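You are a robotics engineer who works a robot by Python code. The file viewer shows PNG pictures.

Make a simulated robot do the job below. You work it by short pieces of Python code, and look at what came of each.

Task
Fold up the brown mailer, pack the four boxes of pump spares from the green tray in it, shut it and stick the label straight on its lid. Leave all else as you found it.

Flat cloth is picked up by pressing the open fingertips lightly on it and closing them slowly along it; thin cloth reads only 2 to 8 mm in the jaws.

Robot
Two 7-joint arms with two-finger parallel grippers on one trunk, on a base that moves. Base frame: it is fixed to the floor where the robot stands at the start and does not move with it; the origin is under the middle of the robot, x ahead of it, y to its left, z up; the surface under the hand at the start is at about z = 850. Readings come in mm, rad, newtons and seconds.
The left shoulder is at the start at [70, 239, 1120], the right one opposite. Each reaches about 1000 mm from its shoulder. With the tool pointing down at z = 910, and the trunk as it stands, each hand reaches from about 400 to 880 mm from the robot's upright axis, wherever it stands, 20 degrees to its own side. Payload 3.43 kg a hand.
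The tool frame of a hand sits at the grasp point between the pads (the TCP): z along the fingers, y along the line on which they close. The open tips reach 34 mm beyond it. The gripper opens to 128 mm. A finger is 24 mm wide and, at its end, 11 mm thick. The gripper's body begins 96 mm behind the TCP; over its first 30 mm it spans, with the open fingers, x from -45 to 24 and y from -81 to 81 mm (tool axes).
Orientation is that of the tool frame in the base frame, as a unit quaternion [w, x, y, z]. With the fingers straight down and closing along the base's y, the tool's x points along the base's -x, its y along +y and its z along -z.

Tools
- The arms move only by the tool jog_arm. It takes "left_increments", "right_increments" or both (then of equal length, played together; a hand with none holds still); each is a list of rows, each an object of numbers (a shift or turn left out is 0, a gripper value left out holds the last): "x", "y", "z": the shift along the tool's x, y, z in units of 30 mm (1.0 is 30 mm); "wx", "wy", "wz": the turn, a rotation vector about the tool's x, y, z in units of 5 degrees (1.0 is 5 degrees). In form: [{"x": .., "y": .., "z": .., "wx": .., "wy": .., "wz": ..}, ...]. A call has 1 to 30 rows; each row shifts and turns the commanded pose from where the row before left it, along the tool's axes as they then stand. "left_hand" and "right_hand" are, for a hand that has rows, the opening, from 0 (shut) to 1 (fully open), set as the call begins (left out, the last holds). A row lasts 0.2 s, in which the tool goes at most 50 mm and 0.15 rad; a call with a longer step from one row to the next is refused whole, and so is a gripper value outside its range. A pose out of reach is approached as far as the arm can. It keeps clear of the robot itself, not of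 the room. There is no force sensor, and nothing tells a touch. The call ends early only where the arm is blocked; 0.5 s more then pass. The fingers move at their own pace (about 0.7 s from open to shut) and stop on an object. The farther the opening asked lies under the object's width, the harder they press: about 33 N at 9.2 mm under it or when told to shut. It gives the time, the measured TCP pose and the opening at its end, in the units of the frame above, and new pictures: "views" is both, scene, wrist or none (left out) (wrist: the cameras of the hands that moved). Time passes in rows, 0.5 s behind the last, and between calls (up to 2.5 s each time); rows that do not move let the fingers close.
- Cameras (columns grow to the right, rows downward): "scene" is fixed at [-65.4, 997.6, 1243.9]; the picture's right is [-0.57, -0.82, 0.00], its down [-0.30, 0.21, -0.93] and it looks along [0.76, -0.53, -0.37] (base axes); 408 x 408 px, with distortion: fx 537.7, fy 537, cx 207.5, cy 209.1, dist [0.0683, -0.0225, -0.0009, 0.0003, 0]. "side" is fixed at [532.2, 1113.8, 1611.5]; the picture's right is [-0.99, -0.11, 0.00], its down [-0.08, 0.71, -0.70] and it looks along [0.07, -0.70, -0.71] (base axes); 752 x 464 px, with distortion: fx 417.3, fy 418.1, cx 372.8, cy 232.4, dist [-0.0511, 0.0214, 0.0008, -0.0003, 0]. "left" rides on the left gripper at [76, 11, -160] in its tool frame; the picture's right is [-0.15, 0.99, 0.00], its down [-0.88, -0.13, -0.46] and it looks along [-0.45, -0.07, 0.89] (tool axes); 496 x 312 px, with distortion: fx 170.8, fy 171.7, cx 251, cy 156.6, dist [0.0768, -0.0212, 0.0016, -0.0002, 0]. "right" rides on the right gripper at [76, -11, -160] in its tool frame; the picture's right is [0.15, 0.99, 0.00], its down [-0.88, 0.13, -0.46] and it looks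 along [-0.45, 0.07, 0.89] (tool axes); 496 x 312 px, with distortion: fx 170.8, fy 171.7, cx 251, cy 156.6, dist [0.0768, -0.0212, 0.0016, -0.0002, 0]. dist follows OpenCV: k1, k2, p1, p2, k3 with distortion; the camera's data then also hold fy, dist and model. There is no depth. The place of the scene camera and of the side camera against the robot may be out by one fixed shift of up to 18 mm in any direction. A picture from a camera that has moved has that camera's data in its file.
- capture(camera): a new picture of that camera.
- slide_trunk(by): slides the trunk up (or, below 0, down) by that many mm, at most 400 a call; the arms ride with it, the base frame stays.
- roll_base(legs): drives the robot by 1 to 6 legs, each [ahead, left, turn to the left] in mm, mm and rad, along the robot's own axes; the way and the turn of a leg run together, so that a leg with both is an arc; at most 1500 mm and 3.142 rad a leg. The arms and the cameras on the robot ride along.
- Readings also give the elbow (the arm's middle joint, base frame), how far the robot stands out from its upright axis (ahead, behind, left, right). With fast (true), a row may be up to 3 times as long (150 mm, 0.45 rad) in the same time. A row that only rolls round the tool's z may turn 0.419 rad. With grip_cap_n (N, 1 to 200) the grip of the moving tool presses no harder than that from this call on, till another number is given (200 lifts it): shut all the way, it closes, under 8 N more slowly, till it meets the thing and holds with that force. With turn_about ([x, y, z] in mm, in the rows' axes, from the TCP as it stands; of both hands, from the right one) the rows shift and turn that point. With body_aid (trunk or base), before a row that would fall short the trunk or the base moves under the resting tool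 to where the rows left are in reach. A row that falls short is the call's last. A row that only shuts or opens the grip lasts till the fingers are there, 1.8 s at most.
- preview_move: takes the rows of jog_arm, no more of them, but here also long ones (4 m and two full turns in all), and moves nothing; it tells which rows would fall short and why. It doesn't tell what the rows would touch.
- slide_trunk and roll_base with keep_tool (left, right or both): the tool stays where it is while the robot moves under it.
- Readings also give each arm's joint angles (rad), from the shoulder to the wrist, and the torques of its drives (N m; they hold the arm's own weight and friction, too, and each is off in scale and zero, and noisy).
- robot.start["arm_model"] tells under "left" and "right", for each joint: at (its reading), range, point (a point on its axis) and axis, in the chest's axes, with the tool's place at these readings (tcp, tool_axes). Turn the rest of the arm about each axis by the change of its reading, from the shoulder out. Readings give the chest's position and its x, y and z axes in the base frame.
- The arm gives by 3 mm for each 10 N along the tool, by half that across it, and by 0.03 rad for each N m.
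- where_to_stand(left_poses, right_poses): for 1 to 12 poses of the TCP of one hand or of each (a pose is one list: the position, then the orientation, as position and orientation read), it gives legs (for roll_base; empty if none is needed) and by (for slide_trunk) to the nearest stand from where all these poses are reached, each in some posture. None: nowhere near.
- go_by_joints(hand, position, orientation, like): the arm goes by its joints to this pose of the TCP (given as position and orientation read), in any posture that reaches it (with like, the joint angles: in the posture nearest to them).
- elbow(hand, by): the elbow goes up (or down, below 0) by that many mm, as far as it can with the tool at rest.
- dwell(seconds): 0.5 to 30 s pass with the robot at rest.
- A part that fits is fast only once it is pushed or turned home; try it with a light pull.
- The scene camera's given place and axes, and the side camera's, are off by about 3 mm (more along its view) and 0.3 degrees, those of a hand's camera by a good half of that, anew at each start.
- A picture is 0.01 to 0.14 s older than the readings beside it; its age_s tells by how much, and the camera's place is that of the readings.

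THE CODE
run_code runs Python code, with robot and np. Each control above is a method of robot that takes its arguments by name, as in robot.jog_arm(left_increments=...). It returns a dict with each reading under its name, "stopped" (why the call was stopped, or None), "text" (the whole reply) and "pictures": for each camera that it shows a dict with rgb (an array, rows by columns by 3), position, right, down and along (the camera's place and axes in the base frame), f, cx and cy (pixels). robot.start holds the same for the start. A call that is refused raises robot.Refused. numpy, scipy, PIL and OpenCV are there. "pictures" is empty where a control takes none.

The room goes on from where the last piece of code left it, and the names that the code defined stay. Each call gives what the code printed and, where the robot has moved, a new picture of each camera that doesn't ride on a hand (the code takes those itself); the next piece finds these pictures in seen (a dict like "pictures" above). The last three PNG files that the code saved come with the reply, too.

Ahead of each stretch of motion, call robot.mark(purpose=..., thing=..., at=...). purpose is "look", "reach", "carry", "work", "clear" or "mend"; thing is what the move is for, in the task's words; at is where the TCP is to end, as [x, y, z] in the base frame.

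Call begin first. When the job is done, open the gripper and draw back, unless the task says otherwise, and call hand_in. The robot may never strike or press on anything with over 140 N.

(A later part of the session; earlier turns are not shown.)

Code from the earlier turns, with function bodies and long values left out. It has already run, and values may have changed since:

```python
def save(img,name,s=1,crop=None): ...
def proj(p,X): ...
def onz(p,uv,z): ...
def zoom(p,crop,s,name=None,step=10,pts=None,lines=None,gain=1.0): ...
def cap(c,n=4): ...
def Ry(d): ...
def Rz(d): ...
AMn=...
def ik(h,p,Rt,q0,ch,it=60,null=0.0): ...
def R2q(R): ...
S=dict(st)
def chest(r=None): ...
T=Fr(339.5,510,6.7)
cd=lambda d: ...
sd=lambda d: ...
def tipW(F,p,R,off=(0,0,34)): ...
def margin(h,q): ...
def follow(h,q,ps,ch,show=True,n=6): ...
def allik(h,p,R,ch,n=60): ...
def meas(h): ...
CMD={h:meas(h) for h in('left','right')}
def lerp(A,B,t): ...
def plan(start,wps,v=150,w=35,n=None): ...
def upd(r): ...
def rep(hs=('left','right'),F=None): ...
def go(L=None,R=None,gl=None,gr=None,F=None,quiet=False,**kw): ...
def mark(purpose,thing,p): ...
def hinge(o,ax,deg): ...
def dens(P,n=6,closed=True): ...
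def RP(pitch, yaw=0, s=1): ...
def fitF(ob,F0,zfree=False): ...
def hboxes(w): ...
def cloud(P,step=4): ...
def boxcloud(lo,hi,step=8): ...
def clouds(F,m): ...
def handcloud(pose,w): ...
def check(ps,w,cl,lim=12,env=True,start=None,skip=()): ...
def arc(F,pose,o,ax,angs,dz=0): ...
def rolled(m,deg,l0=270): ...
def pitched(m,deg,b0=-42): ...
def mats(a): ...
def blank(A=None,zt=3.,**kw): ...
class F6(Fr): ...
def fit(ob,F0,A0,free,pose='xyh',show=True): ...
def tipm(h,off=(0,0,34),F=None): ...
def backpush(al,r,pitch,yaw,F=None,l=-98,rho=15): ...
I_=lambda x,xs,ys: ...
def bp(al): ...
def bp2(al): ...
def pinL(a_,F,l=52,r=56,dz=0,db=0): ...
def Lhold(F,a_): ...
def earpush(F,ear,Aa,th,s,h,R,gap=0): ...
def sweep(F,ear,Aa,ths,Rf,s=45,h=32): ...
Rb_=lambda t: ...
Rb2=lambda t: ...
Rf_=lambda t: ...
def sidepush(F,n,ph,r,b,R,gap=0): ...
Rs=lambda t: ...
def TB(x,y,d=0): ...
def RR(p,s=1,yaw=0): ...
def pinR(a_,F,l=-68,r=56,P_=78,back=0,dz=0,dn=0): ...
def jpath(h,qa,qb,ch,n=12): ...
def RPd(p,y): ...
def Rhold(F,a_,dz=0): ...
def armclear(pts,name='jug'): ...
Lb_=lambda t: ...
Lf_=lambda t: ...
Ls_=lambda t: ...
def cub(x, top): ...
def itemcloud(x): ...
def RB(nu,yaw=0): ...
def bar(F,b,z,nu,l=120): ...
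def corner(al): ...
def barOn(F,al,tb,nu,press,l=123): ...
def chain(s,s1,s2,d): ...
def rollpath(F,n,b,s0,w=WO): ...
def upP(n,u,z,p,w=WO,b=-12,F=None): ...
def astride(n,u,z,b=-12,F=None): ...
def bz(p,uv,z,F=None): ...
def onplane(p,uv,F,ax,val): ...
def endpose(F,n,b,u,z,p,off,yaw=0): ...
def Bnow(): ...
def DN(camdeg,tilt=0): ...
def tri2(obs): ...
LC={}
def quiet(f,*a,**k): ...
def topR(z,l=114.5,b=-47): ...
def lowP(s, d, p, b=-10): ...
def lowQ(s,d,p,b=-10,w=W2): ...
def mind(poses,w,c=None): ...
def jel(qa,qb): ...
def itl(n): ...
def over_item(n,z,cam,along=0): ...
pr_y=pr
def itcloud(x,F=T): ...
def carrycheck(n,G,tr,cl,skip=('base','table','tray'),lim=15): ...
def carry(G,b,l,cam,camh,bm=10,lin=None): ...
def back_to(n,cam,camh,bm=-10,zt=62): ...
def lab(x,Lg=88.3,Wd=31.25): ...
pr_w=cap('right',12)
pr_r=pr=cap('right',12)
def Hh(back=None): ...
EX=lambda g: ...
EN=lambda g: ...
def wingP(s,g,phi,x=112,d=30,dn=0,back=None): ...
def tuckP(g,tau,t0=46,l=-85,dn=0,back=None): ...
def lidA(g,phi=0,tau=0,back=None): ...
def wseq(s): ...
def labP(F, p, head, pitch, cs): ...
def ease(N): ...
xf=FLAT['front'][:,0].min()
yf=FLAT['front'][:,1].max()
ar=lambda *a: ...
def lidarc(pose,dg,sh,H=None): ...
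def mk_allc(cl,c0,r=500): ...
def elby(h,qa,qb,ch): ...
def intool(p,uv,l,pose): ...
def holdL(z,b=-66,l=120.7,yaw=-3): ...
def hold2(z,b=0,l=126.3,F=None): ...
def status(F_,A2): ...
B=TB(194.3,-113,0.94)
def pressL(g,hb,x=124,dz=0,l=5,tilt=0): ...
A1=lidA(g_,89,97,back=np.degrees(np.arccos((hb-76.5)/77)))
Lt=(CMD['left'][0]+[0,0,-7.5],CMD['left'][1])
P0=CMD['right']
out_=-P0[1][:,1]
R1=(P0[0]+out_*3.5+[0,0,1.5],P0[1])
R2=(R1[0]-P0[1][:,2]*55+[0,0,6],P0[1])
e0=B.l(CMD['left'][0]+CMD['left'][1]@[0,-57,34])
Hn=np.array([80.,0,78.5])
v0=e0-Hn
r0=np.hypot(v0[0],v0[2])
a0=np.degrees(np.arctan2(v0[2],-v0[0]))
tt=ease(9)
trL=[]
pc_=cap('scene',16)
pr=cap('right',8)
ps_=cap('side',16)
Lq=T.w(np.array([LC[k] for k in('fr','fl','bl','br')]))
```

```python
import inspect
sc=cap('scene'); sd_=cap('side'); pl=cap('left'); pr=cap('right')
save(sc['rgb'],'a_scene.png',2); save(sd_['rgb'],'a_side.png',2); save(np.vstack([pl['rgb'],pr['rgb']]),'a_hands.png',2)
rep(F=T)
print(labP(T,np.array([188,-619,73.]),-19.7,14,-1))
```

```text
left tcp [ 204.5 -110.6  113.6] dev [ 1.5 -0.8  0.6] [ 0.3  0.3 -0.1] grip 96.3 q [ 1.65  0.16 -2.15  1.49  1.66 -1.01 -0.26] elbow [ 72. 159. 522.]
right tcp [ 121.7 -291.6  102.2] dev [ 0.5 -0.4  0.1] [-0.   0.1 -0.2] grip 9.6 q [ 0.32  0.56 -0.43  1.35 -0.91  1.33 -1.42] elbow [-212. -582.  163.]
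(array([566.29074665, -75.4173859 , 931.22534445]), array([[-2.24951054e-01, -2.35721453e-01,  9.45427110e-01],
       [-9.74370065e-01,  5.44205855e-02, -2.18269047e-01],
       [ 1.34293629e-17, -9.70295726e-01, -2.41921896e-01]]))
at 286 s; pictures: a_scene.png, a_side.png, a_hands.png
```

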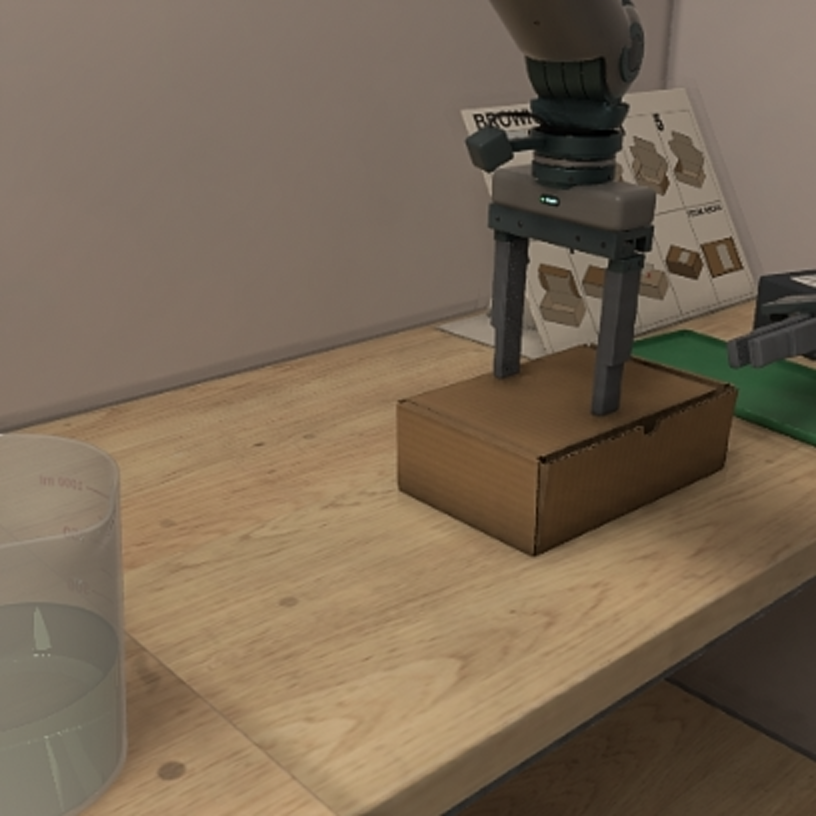

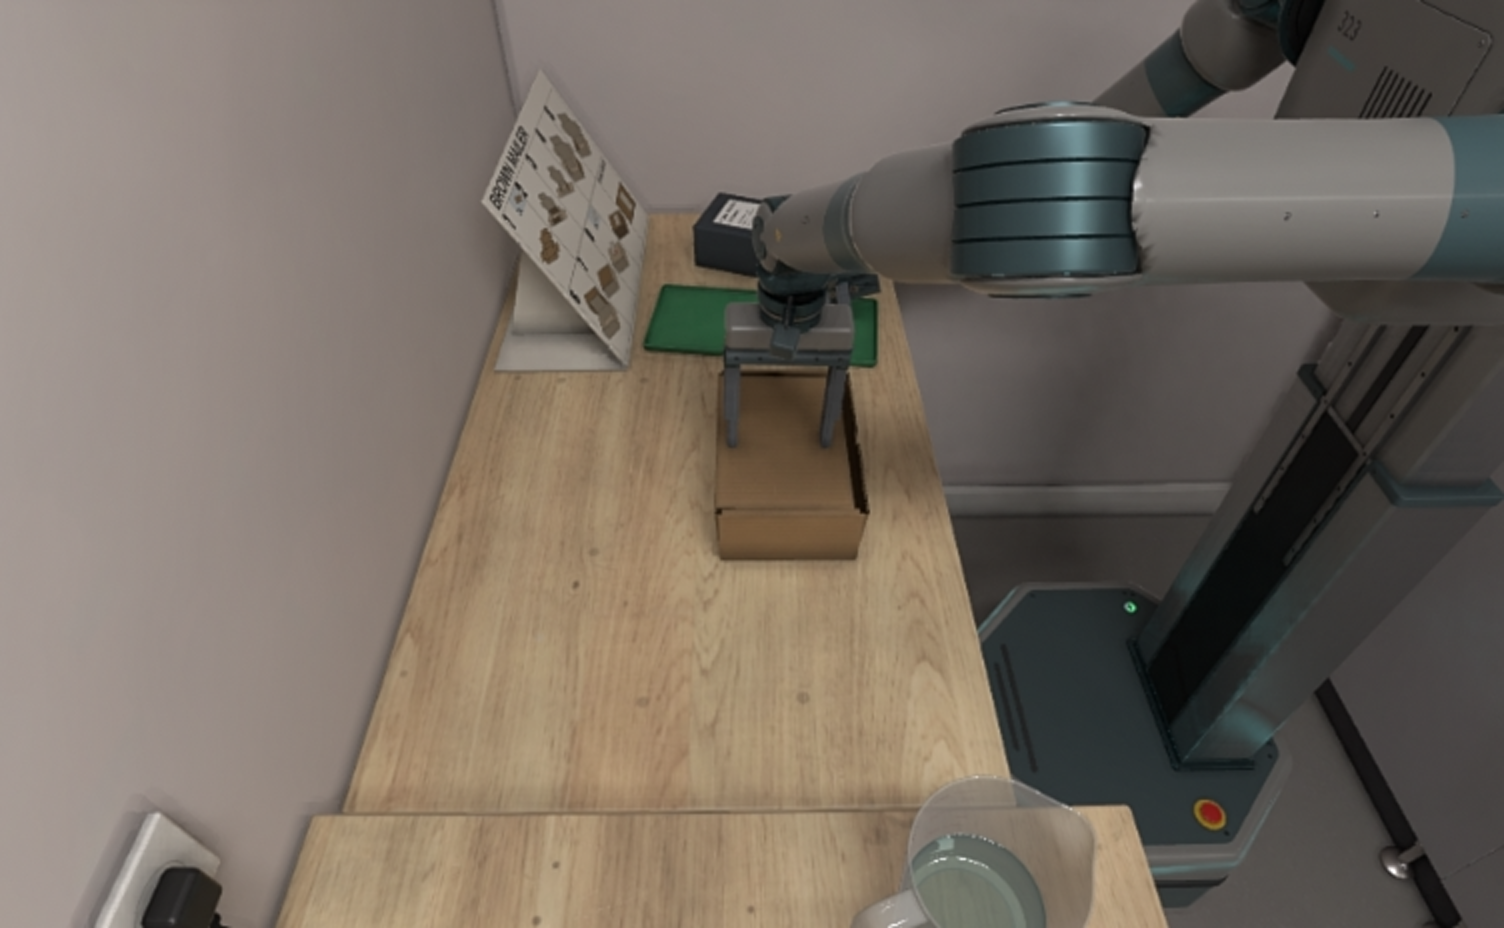

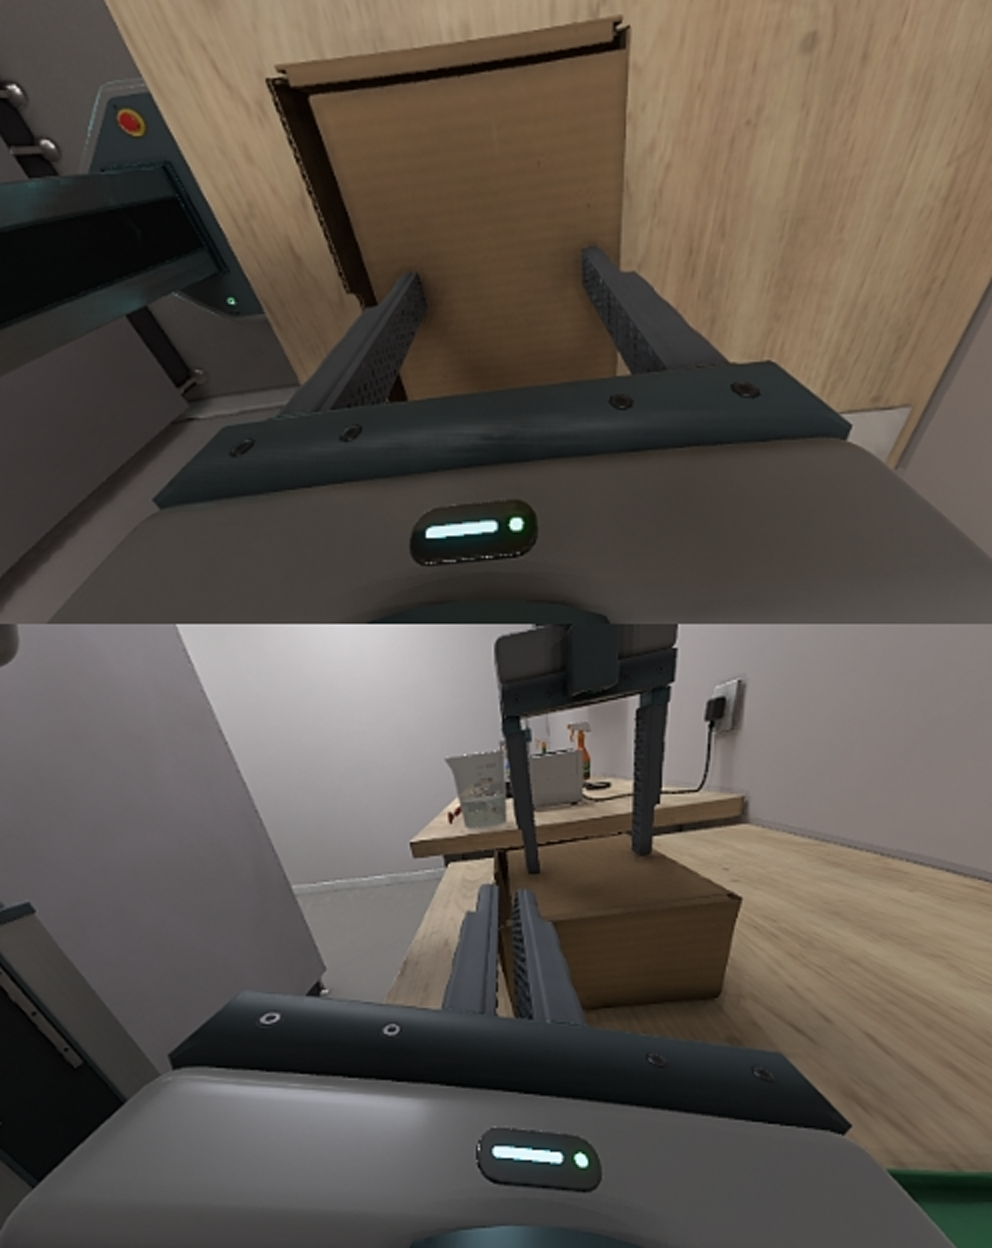

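```python
print(A1); print(xf,yf)
zoom(sc,(185,160,385,290),6,'z_sc.png',step=10,gain=1.3)
zoom(sd_,(345,175,450,290),8,'z_sd.png',step=10,gain=1.3)
zoom(pl,(120,0,330,205),5,'z_l.png',step=10,gain=1.3)
```

```text
{'front': 84.8, 'back': np.float64(88.56624045024081), 'lid': np.float64(68.74516953188721), 'tuck': 97, 'wL': 89, 'wR': 89, 'eFL': 90, 'eFR': 90, 'eBL': 90, 'eBR': 90, 'sL': 90, 'sR': 90, 's1L': 90, 's1R': 90, 's2L': 90, 's2R': 90}
-152.0 116.5
at 286 s; pictures: z_sc.png, z_sd.png, z_l.png
```

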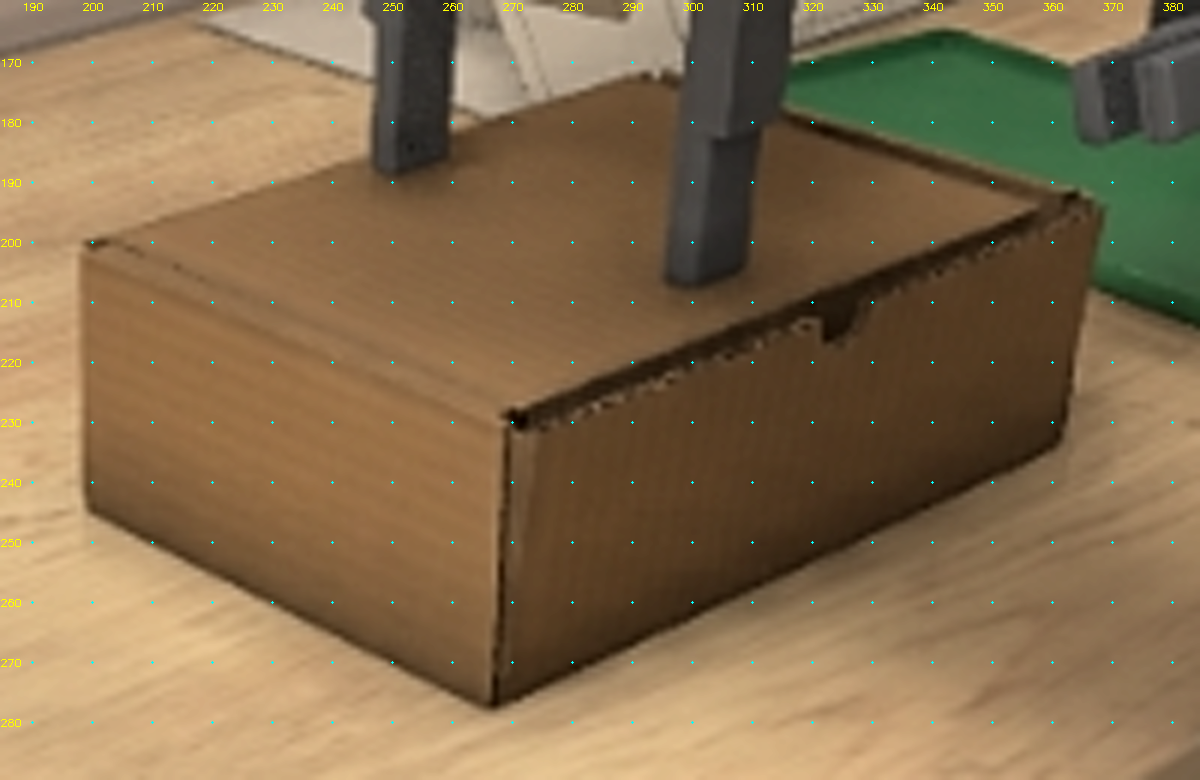

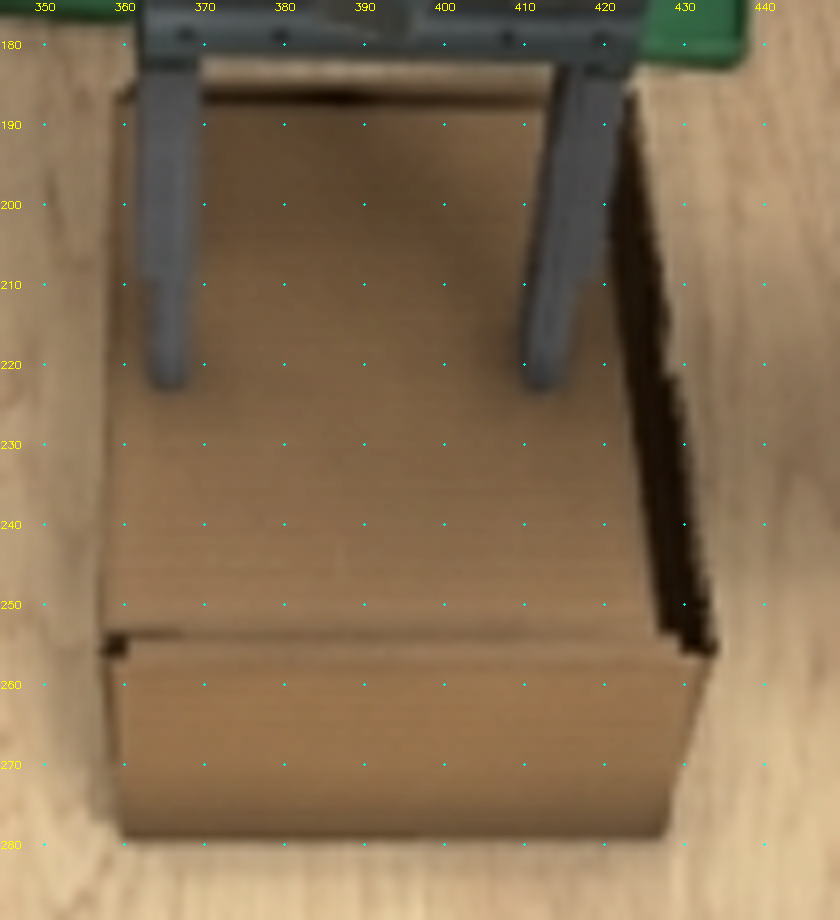

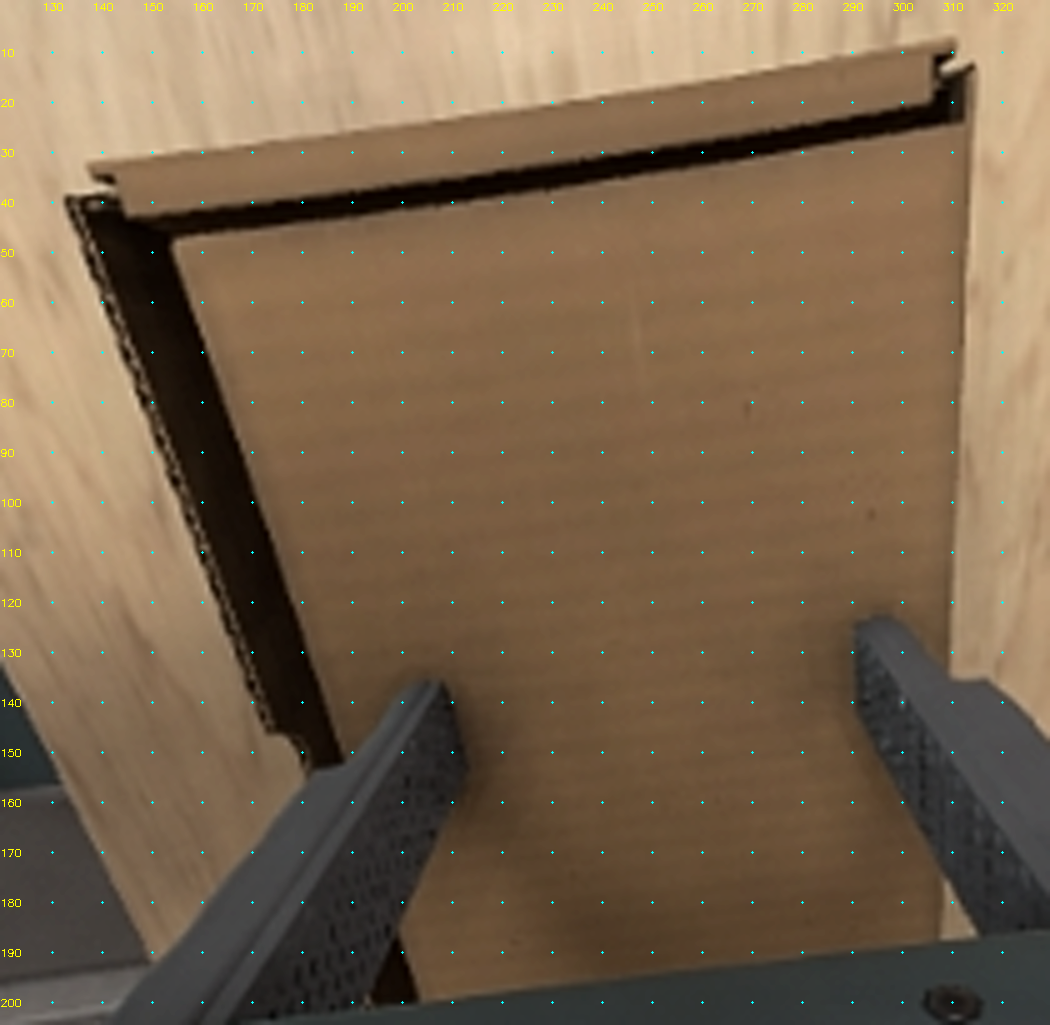

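```python
A2=dict(A1); A2.update(lid=91,back=88.5)
ob=[(sc,(199.2,244.3),'sL',(76.5,120,0)),(sc,(198.3,200.8),'sL',(76.5,195.5,0)),(sc,(266.5,277.5),'sL',(-76.5,120,0)),(sc,(268.5,229.5),'sL',(-76.5,195.5,0)),
(sc,(368.5,194),'front',(xf,-yf,0)),(sc,(361.3,232.8),'front',(-76.5,-yf,0)),(sd_,(359.7,279.2),'sL',(76.5,120,0)),(sd_,(427.3,279.2),'sL',(-76.5,120,0)),
(pl,(137,32),'sL',(-76.5,195.5,0)),(pl,(310.5,7.3),'sL',(76.5,195.5,0)),(pl,(132.7,38.7),'front',(xf,yf,0))]
B2,A2=fit(ob,B,A2,['front'])
B3,_=fit(ob[:8],B,A2,['front'])
for nm,uv,z in [('lid fl',(153.5,47.3),77),('lid bl',(312.3,24),80),('lid front mid',(187.5,150),77),('lid front far',(202.5,198),77),('back mid',(309.5,130),80),('back far',(307.5,185),80),('sL f',(137,32),76),('sL b',(310.5,7.3),76)]:
    print(nm,B2.l(onz(pl,np.array(uv),850+z)).round(1))
print(tri2([(pr_w,(163,72.7)),(pr_r,(69.5,74.5))]),tri2([(pr_w,(124,161.3)),(pr_r,(124.7,180.3))]),tri2([(pr_w,(45.3,123.7)),(pr_r,(59.3,185.7))]))
print(T.l(pr_w['position']),T.l(pr_r['position']))
```

```text
F6(T [ 195.1 -119.     0. ], yaw -0.53, pitch 0.00, roll 0.00) {'front': 85.5} res [0.5 1.4 0.3 1.5 1.2 2.  0.5 0.5 1.7 0.6 0.9]
F6(T [ 196.8 -120.4    0. ], yaw -0.27, pitch 0.00, roll 0.00) {'front': 85.5} res [0.9 1.2 0.6 0.9 0.6 1.7 0.1 0.3]
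lid fl [[-68.4 109.2  77. ]]
lid bl [[ 78.2 109.1  80. ]]
lid front mid [[-69.    4.2  77. ]]
lid front far [[-69.4 -71.2  77. ]]
back mid [[80.  10.3 80. ]]
back far [[ 79.5 -69.2  80. ]]
sL f [[-78.5 121.6  76. ]]
sL b [[ 77.3 121.4  76. ]]
(array([ 183.14734835, -577.63815931,   71.956206  ]), np.float64(0.6)) (array([ 290.87855325, -616.62038517,   72.56306916]), np.float64(0.5)) (array([ 264.43615192, -687.93326115,   73.31482568]), np.float64(0.9))
[ 156.18567135 -499.53378871  255.1       ] [ 243.66960561 -425.93799232  249.4       ]
at 286 s; pictures: none, as the robot has not moved
```

```python
B_old=B; B=TB(195.1,-119.0,-0.53)
p0,R0=CMD['left']
wp1=(p0+np.array([0,0,14.]),R0)
Lwait=tipW(B,np.array([38,4,170.]),DN(90))
Lp=plan(CMD['left'],[(wp1,dict(v=30,r=6)),(Lwait,dict(v=110))])
print(len(Lp))
r0=robot.dwell if False else None
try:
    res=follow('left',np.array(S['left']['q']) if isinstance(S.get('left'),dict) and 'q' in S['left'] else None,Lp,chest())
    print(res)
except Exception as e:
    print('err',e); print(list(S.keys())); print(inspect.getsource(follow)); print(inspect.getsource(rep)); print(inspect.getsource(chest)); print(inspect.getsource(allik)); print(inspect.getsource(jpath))
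```

```text
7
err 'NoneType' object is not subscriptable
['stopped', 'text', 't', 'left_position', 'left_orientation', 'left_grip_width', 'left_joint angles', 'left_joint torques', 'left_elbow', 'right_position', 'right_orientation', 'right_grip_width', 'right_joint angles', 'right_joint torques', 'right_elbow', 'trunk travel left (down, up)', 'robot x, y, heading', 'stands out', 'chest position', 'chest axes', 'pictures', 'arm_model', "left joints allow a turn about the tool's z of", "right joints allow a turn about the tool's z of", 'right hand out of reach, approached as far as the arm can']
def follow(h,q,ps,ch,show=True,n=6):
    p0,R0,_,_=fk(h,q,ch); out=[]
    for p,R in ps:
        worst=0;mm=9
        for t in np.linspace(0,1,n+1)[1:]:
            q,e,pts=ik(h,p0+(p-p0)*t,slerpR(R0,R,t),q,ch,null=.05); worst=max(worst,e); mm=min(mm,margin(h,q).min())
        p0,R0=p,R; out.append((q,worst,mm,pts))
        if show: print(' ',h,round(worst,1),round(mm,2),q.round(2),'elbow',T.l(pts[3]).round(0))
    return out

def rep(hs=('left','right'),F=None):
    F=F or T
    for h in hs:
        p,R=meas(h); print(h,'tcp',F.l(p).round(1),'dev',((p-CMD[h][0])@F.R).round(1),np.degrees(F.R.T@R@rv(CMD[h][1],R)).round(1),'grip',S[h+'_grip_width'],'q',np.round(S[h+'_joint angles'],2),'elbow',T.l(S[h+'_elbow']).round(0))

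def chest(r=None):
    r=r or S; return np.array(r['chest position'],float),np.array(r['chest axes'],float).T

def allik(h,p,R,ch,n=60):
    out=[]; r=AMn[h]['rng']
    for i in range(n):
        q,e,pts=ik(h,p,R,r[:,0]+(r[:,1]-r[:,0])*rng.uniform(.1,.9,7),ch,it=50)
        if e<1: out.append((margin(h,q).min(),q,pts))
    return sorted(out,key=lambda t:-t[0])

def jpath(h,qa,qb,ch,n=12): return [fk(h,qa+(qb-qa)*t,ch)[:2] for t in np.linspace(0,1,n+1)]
at 286 s; pictures: none, as the robot has not moved
```

```python
Q=lambda h:np.array(S[h+'_joint angles'])
o=follow('left',Q('left'),Lp,chest())
assert max(x[1] for x in o)<1
mark('clear','lid of the mailer',Lwait)
go(L=Lp,F=B)
pl=cap('left'); pr=cap('right'); sc=cap('scene')
save(np.vstack([pl['rgb'],pr['rgb']]),'a_hands.png',2)
zoom(sc,(185,140,385,290),6,'z_sc.png',step=10,gain=1.3)
```

```text
left 0.0 0.46 [ 1.54  0.23 -1.97  1.49  1.53 -1.15 -0.26] elbow [ 72. 176. 485.]
  left 0.0 0.62 [ 1.49  0.25 -1.86  1.5   1.47 -1.24 -0.27] elbow [ 68. 185. 466.]
  left 0.0 0.65 [ 1.47  0.26 -1.79  1.5   1.45 -1.3  -0.28] elbow [ 67. 189. 459.]
  left 0.0 0.65 [ 1.47  0.26 -1.74  1.47  1.47 -1.35 -0.32] elbow [ 68. 188. 463.]
  left 0.0 0.62 [ 1.49  0.25 -1.71  1.44  1.5  -1.39 -0.36] elbow [ 69. 185. 471.]
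  left 0.0 0.59 [ 1.51  0.24 -1.69  1.41  1.53 -1.42 -0.4 ] elbow [ 71. 180. 481.]
  left 0.0 0.57 [ 1.53  0.24 -1.69  1.39  1.55 -1.43 -0.42] elbow [ 71. 178. 487.]
t 288.1 rows 7
left tcp [ 40.4   2.4 203.1] dev [ 2.4 -1.6 -0.9] [-0.1 -0.1  0.3] grip 96.0 q [ 1.74  0.17 -2.04  1.4   1.83 -1.17 -0.44] elbow [ 71. 157. 569.]
at 288 s; pictures: scene, side, a_hands.png, z_sc.png
```

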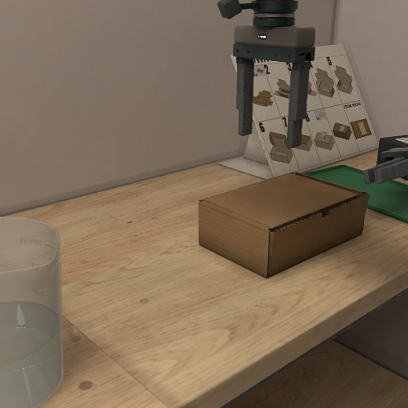

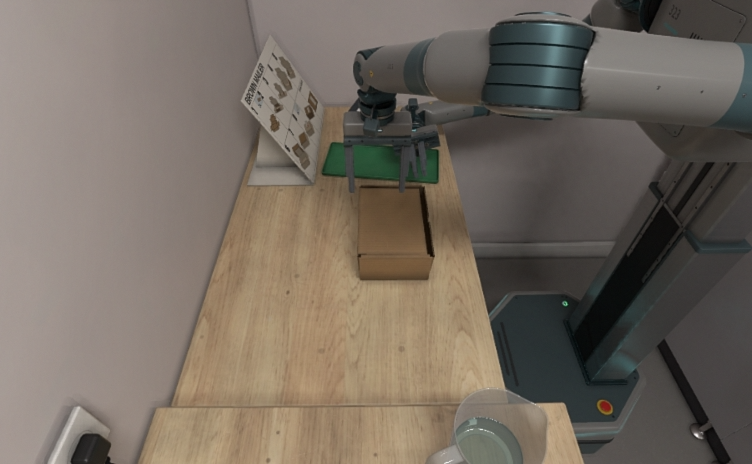

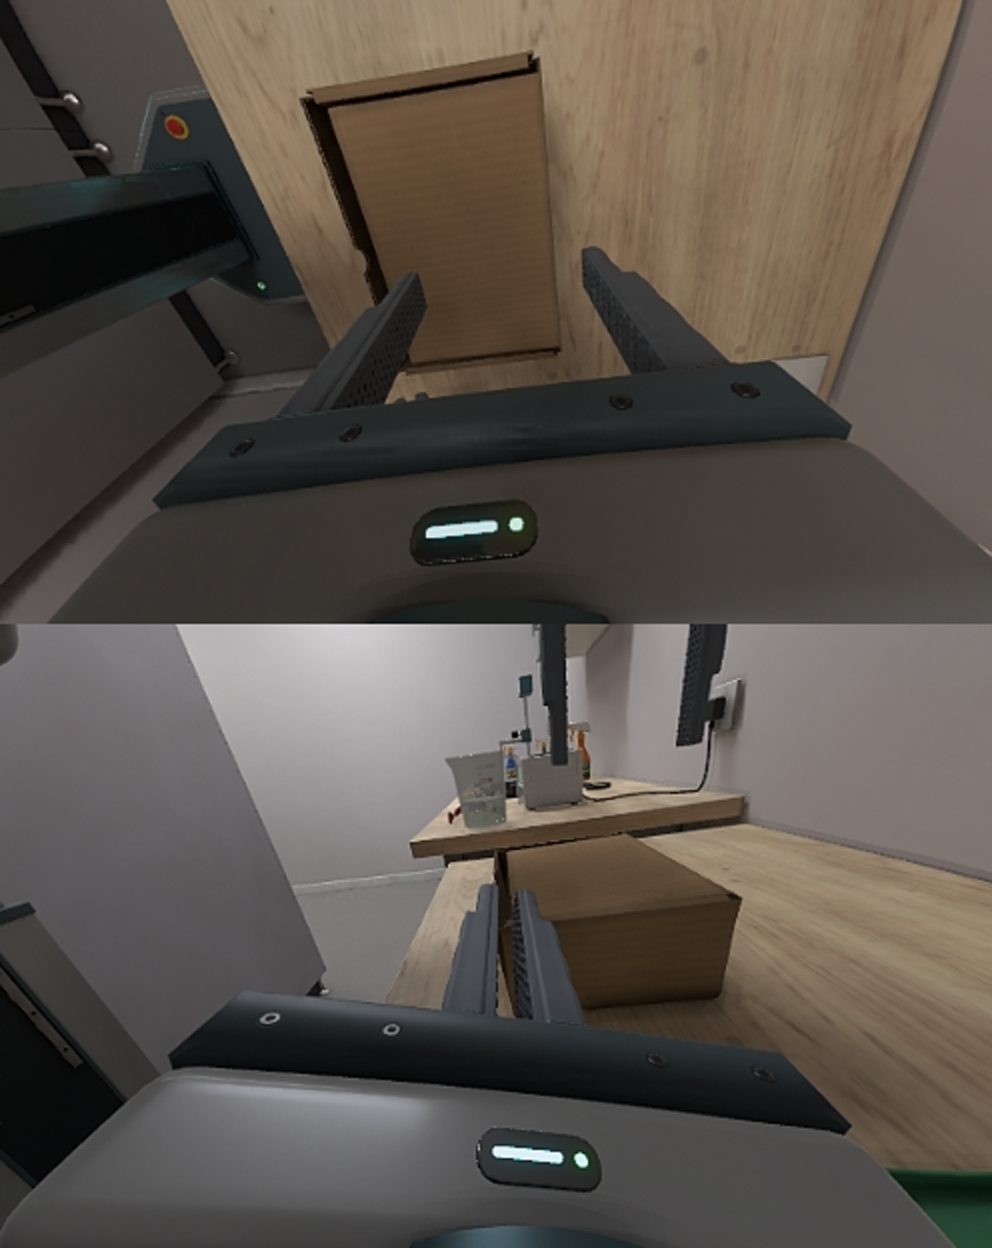

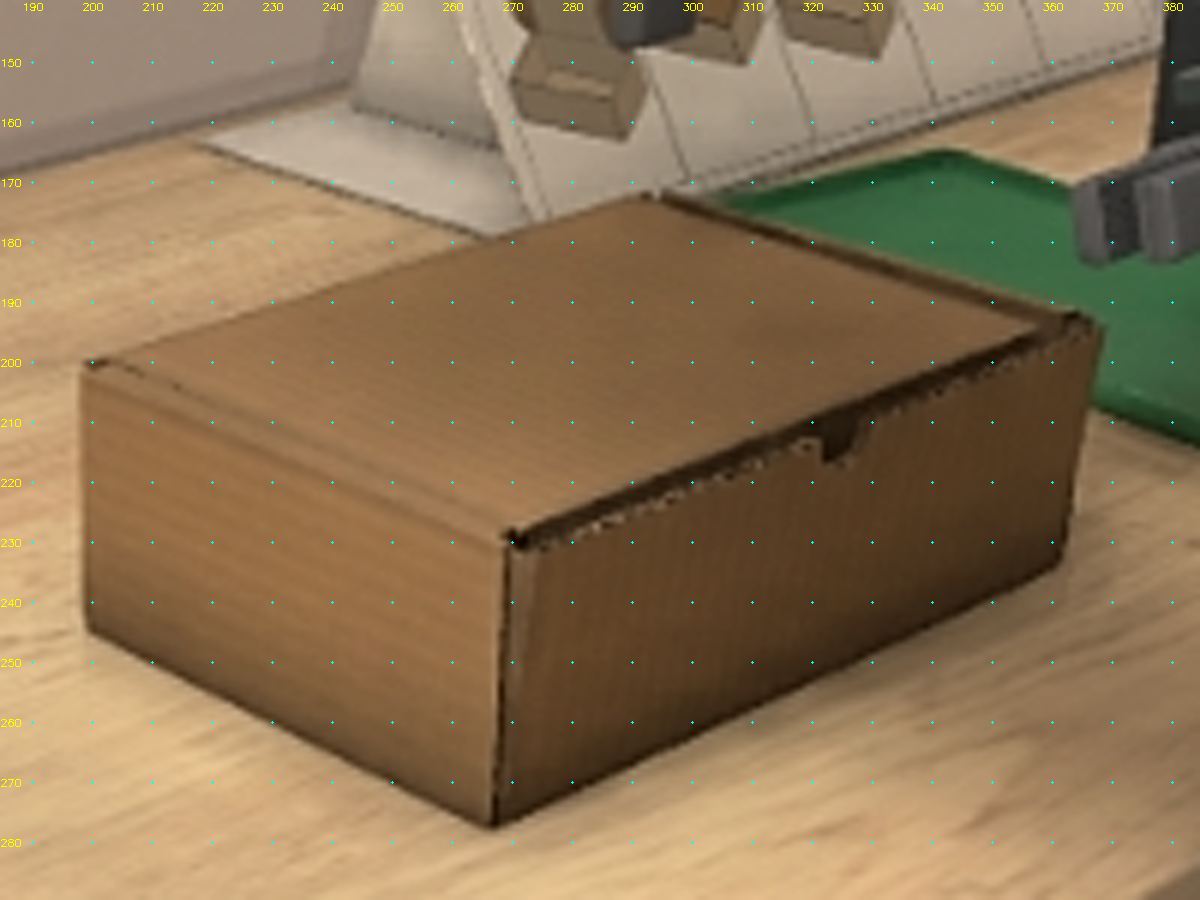

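```python
HD=-20.1; u=Rz(HD)@np.array([1.,0,0]); FE=np.array([169.9,-613.2,72.4])
tipP=FE+18*u+np.array([0,0,1.])
pick=labP(T,tipP,HD,14,-1)
A2['lid']=92
cl=clouds(B,blank(A2))
cl['L']=handcloud(meas('left'),96)
allc=mk_allc(cl,T.w(np.array([150,-450,80.])),700)
ch=chest(); qa=Q('right')
like=np.array([-0.16,0.24,0.23,2.05,-0.15,-0.5,-1.15])
for back,up in [(55,0),(60,15),(70,30)]:
    prep=(pick[0]-back*pick[1][:,2]+np.array([0,0,up]),pick[1])
    qb,e,pts=ik('right',*prep,like,ch)
    jp=jpath('right',qa,qb,ch,24)
    print(back,up,'e',round(e,2),qb.round(2),'margin',margin('right',qb).min().round(2),'mind',round(mind(jp,10),1),'elb',elby('right',qa,qb,ch))
    print(np.array([T.l(p) for p,R in jp[::3]]).round(0).tolist(),[round(mind([x],10)) for x in jp[::2]])
print(AMn['right']['rng'])
```

```text
55 0 e 0.0 [-0.28  0.2   0.25  2.07 -0.16 -0.55 -1.15] margin 0.44 mind 17.2 elb -584.3676813484793
[[119.0, -292.0, 103.0], [156.0, -286.0, 139.0], [189.0, -304.0, 170.0], [211.0, -342.0, 190.0], [221.0, -393.0, 196.0], [216.0, -451.0, 186.0], [195.0, -506.0, 163.0], [157.0, -554.0, 131.0], [106.0, -590.0, 95.0]] [23, 32, 29, 26, 22, 26, 39, 46, 43, 40, 39, 17, 40]
60 15 e 0.0 [-0.29  0.21  0.25  2.12 -0.15 -0.6  -1.15] margin 0.39 mind 23.0 elb -584.3676813484793
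[[119.0, -292.0, 103.0], [157.0, -286.0, 141.0], [188.0, -304.0, 174.0], [211.0, -343.0, 197.0], [220.0, -395.0, 204.0], [214.0, -452.0, 196.0], [191.0, -507.0, 175.0], [153.0, -554.0, 145.0], [101.0, -588.0, 111.0]] [23, 33, 31, 29, 26, 32, 46, 55, 53, 52, 52, 32, 50]
70 30 e 0.0 [-0.3   0.22  0.26  2.18 -0.14 -0.65 -1.15] margin 0.33 mind 23.0 elb -584.3676813484793
[[119.0, -292.0, 103.0], [156.0, -285.0, 143.0], [187.0, -304.0, 179.0], [209.0, -343.0, 204.0], [216.0, -395.0, 213.0], [209.0, -452.0, 207.0], [185.0, -507.0, 188.0], [145.0, -552.0, 160.0], [92.0, -585.0, 129.0]] [23, 34, 33, 32, 31, 38, 54, 65, 65, 71, 72, 50, 68]
[[-1.15192  2.96706]
 [-0.40143  2.56563]
 [-2.56563  2.56563]
 [ 0.03491  2.51327]
 [-2.86234  2.86234]
 [-2.00713  2.00713]
 [-3.00197  3.00197]]
at 288 s; pictures: none, as the robot has not moved
```

```python
prep=(pick[0]-58*pick[1][:,2]+np.array([0,0,10.]),pick[1])
qb,e,pts=ik('right',*prep,like,ch); print(qb.round(2),e)
mark('reach','label',prep)
r=robot.go_by_joints(hand='right',position=prep[0].tolist(),orientation=list(map(float,R2q(prep[1]))),like=qb.tolist())
upd(r); print(r['stopped']); CMD['right']=prep
rep(F=T)
pr=cap('right'); save(pr['rgb'],'a_r.png',3)
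```

```text
[-0.28  0.21  0.25  2.1  -0.16 -0.58 -1.15] 1.0697860920865396e-09
None
left tcp [ 235.9 -115.9  203.1] dev [ 2.8 -0.6 -0.9] [-0.1 -0.1  0.3] grip 96.0 q [ 1.73  0.17 -2.04  1.39  1.83 -1.17 -0.44] elbow [ 69. 153. 569.]
right tcp [ 102.1 -588.3  105.1] dev [-0.9  0.4 -0.6] [-0.   0.1 -0. ] grip 9.6 q [-0.29  0.22  0.25  2.1  -0.16 -0.57 -1.13] elbow [-445. -466.  102.]
at 292 s; pictures: scene, side, a_r.png
```

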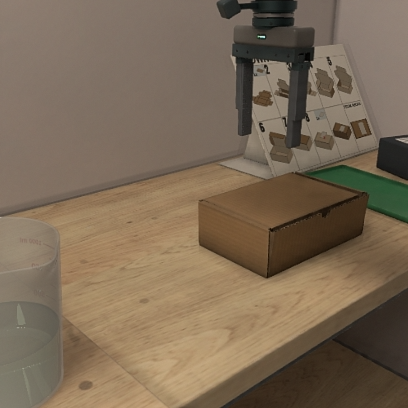

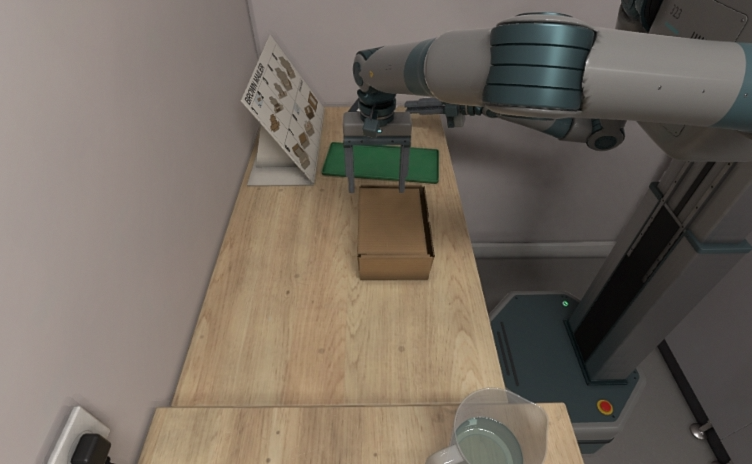

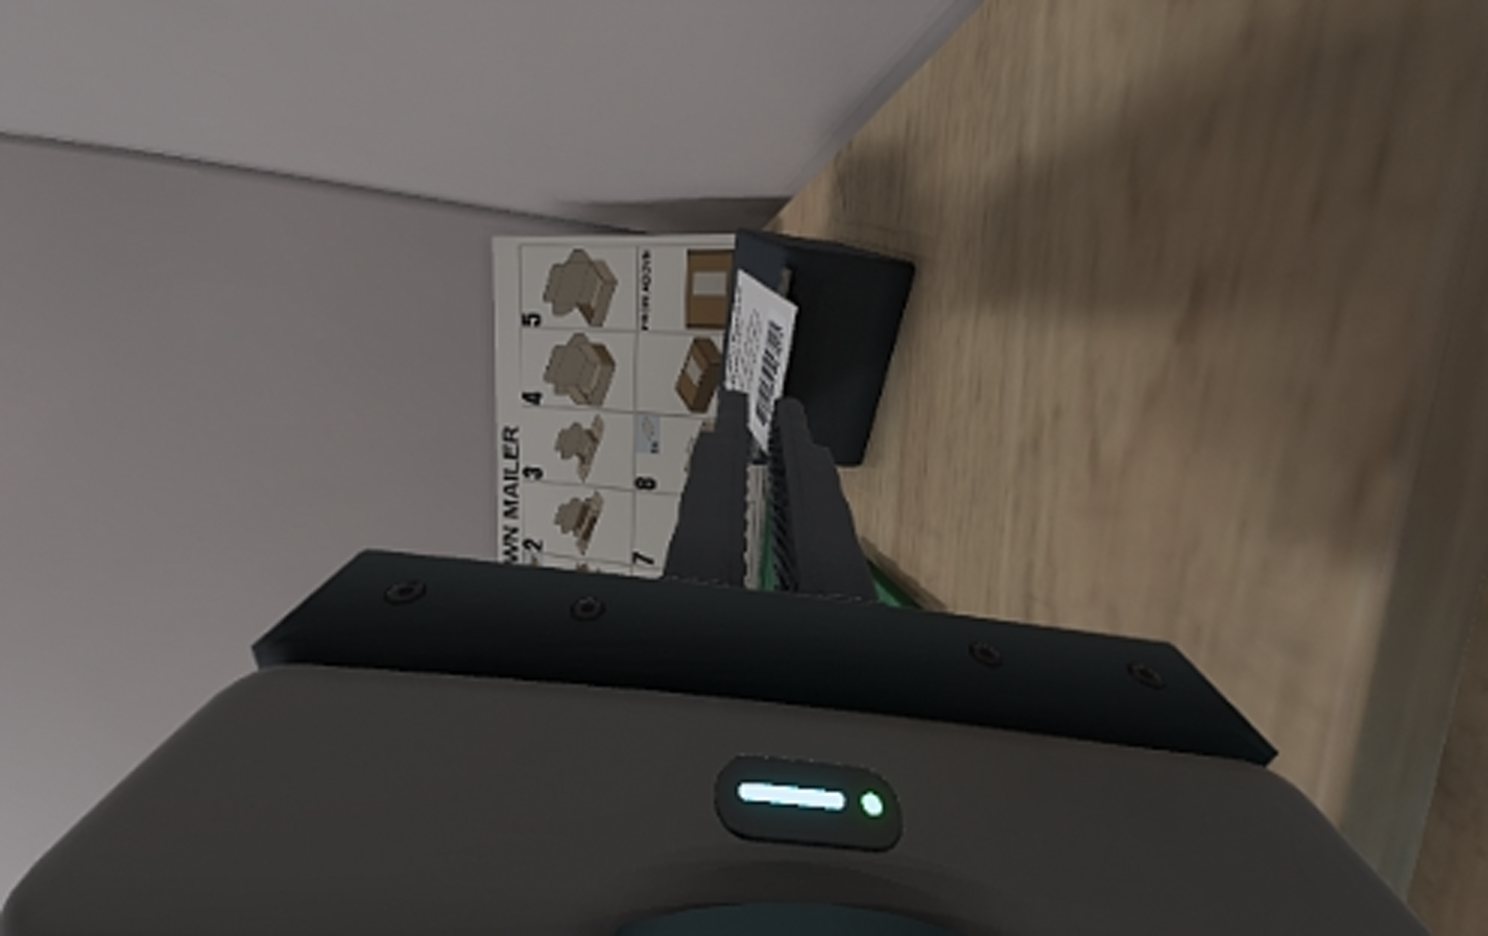

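```python
v_=Rz(HD)@np.array([0,1.,0])
LB=np.array([FE+38*v_,FE+38*v_+114.5*u,FE-38*v_+114.5*u,FE-38*v_,FE+38*v_])
pr=cap('right',6); pr_p=pr
zoom(pr,(230,70,315,165),11,'z_r0.png',step=5,gain=1.8)
zoom(pr,(230,70,315,165),11,'z_r.png',step=0,gain=1.8,lines=[proj(pr,T.w(dens(LB)))])
zoom(pr,(205,75,255,145),14,'z_card.png',step=0,gain=1.8)
print(proj(pr,T.w(LB)).round(1))
```

```text
[[256.  153.5]
 [241.6 128.4]
 [246.4  89.6]
 [265.2 102.5]
 [256.  153.5]]
at 292 s; pictures: z_r0.png, z_r.png, z_card.png
```

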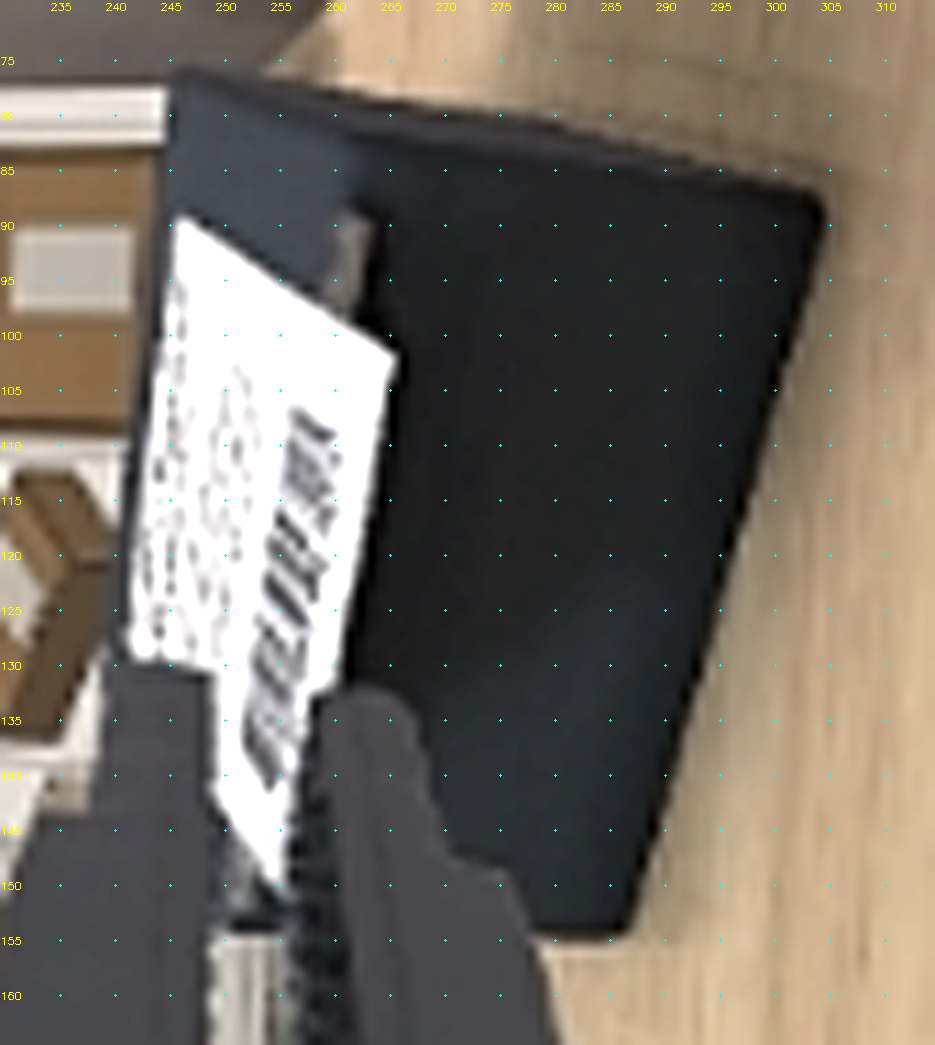

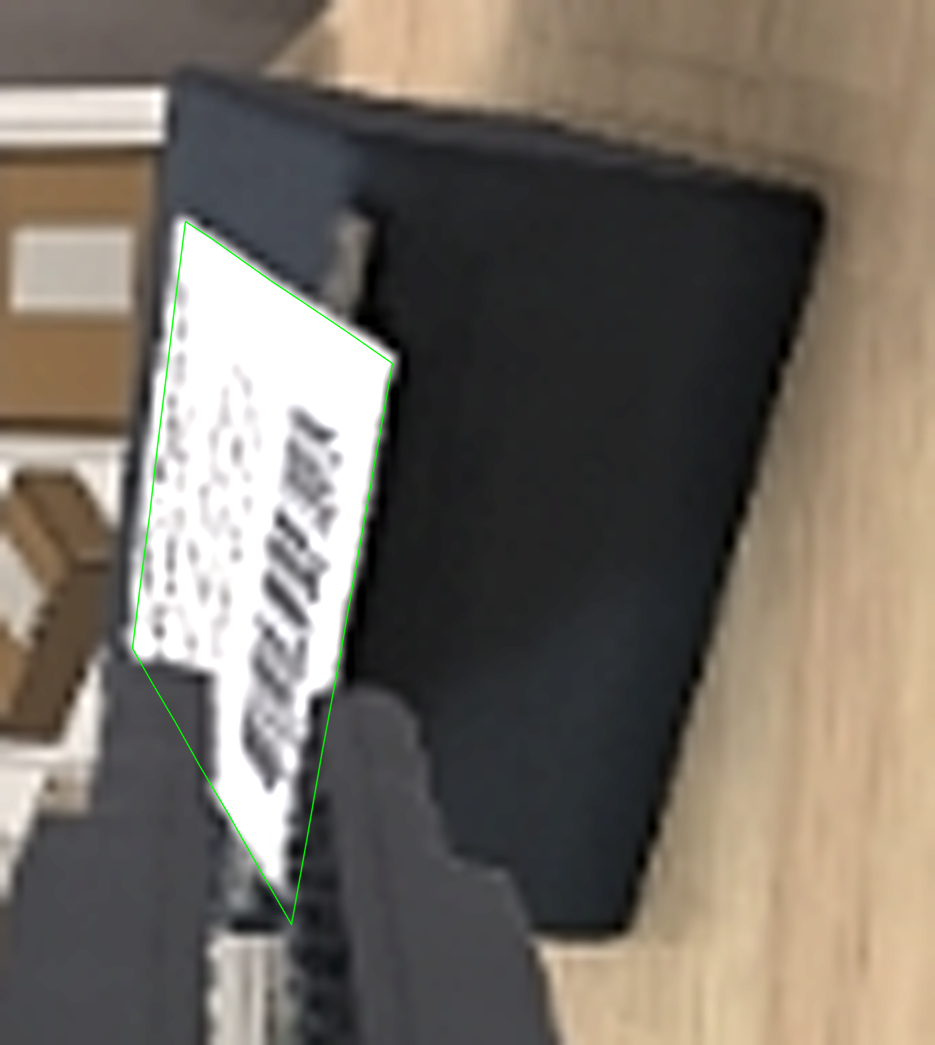

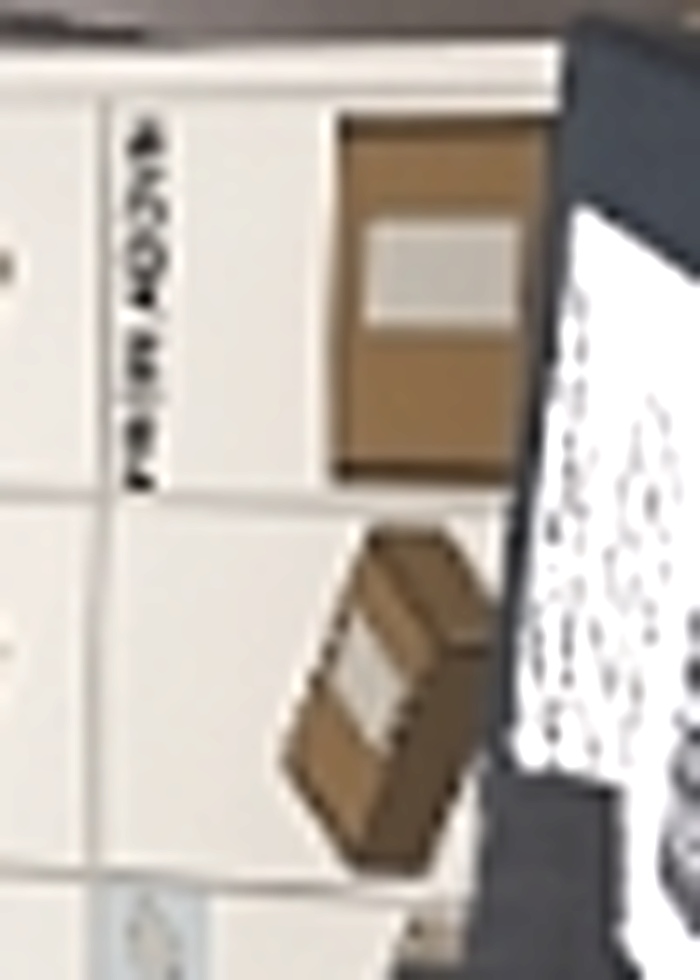

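```python
mid=(pick[0]-28*pick[1][:,2]+np.array([0,0,0.]),pick[1])
Rp=plan(CMD['right'],[(mid,dict(v=45,r=10)),(pick,dict(v=40))])
o=follow('right',Q('right'),Rp,chest(),show=False); print(len(Rp),max(x[1] for x in o),min(x[2] for x in o))
assert max(x[1] for x in o)<1
print([T.l(p+R[:,2]*34).round(0).tolist() for p,R in Rp])
mark('reach','label',pick)
go(R=Rp,gr=28/128,F=T)
print(tipm('right',F=T))
pr=cap('right',4)
zoom(pr,(205,70,315,185),8,'z_r.png',step=5,gain=1.5,lines=[proj(pr,T.w(dens(LB)))])
```

```text
9 1.5410863839583663e-07 0.4161529663497805
[[137.0, -601.0, 96.0], [144.0, -604.0, 91.0], [150.0, -606.0, 87.0], [157.0, -608.0, 83.0], [164.0, -611.0, 80.0], [170.0, -613.0, 78.0], [177.0, -616.0, 76.0], [184.0, -618.0, 74.0], [187.0, -619.0, 73.0]]
t 294.1 rows 9
right tcp [ 157.1 -607.8   81.2] dev [ 1.2  0.3 -0.4] [0.2 0.  0. ] grip 27.8 q [-0.16  0.24  0.23  1.92 -0.16 -0.52 -1.14] elbow [-391. -475.   97.]
[ 188.  -619.1   72.9]
at 294 s; pictures: scene, side, z_r.png
```

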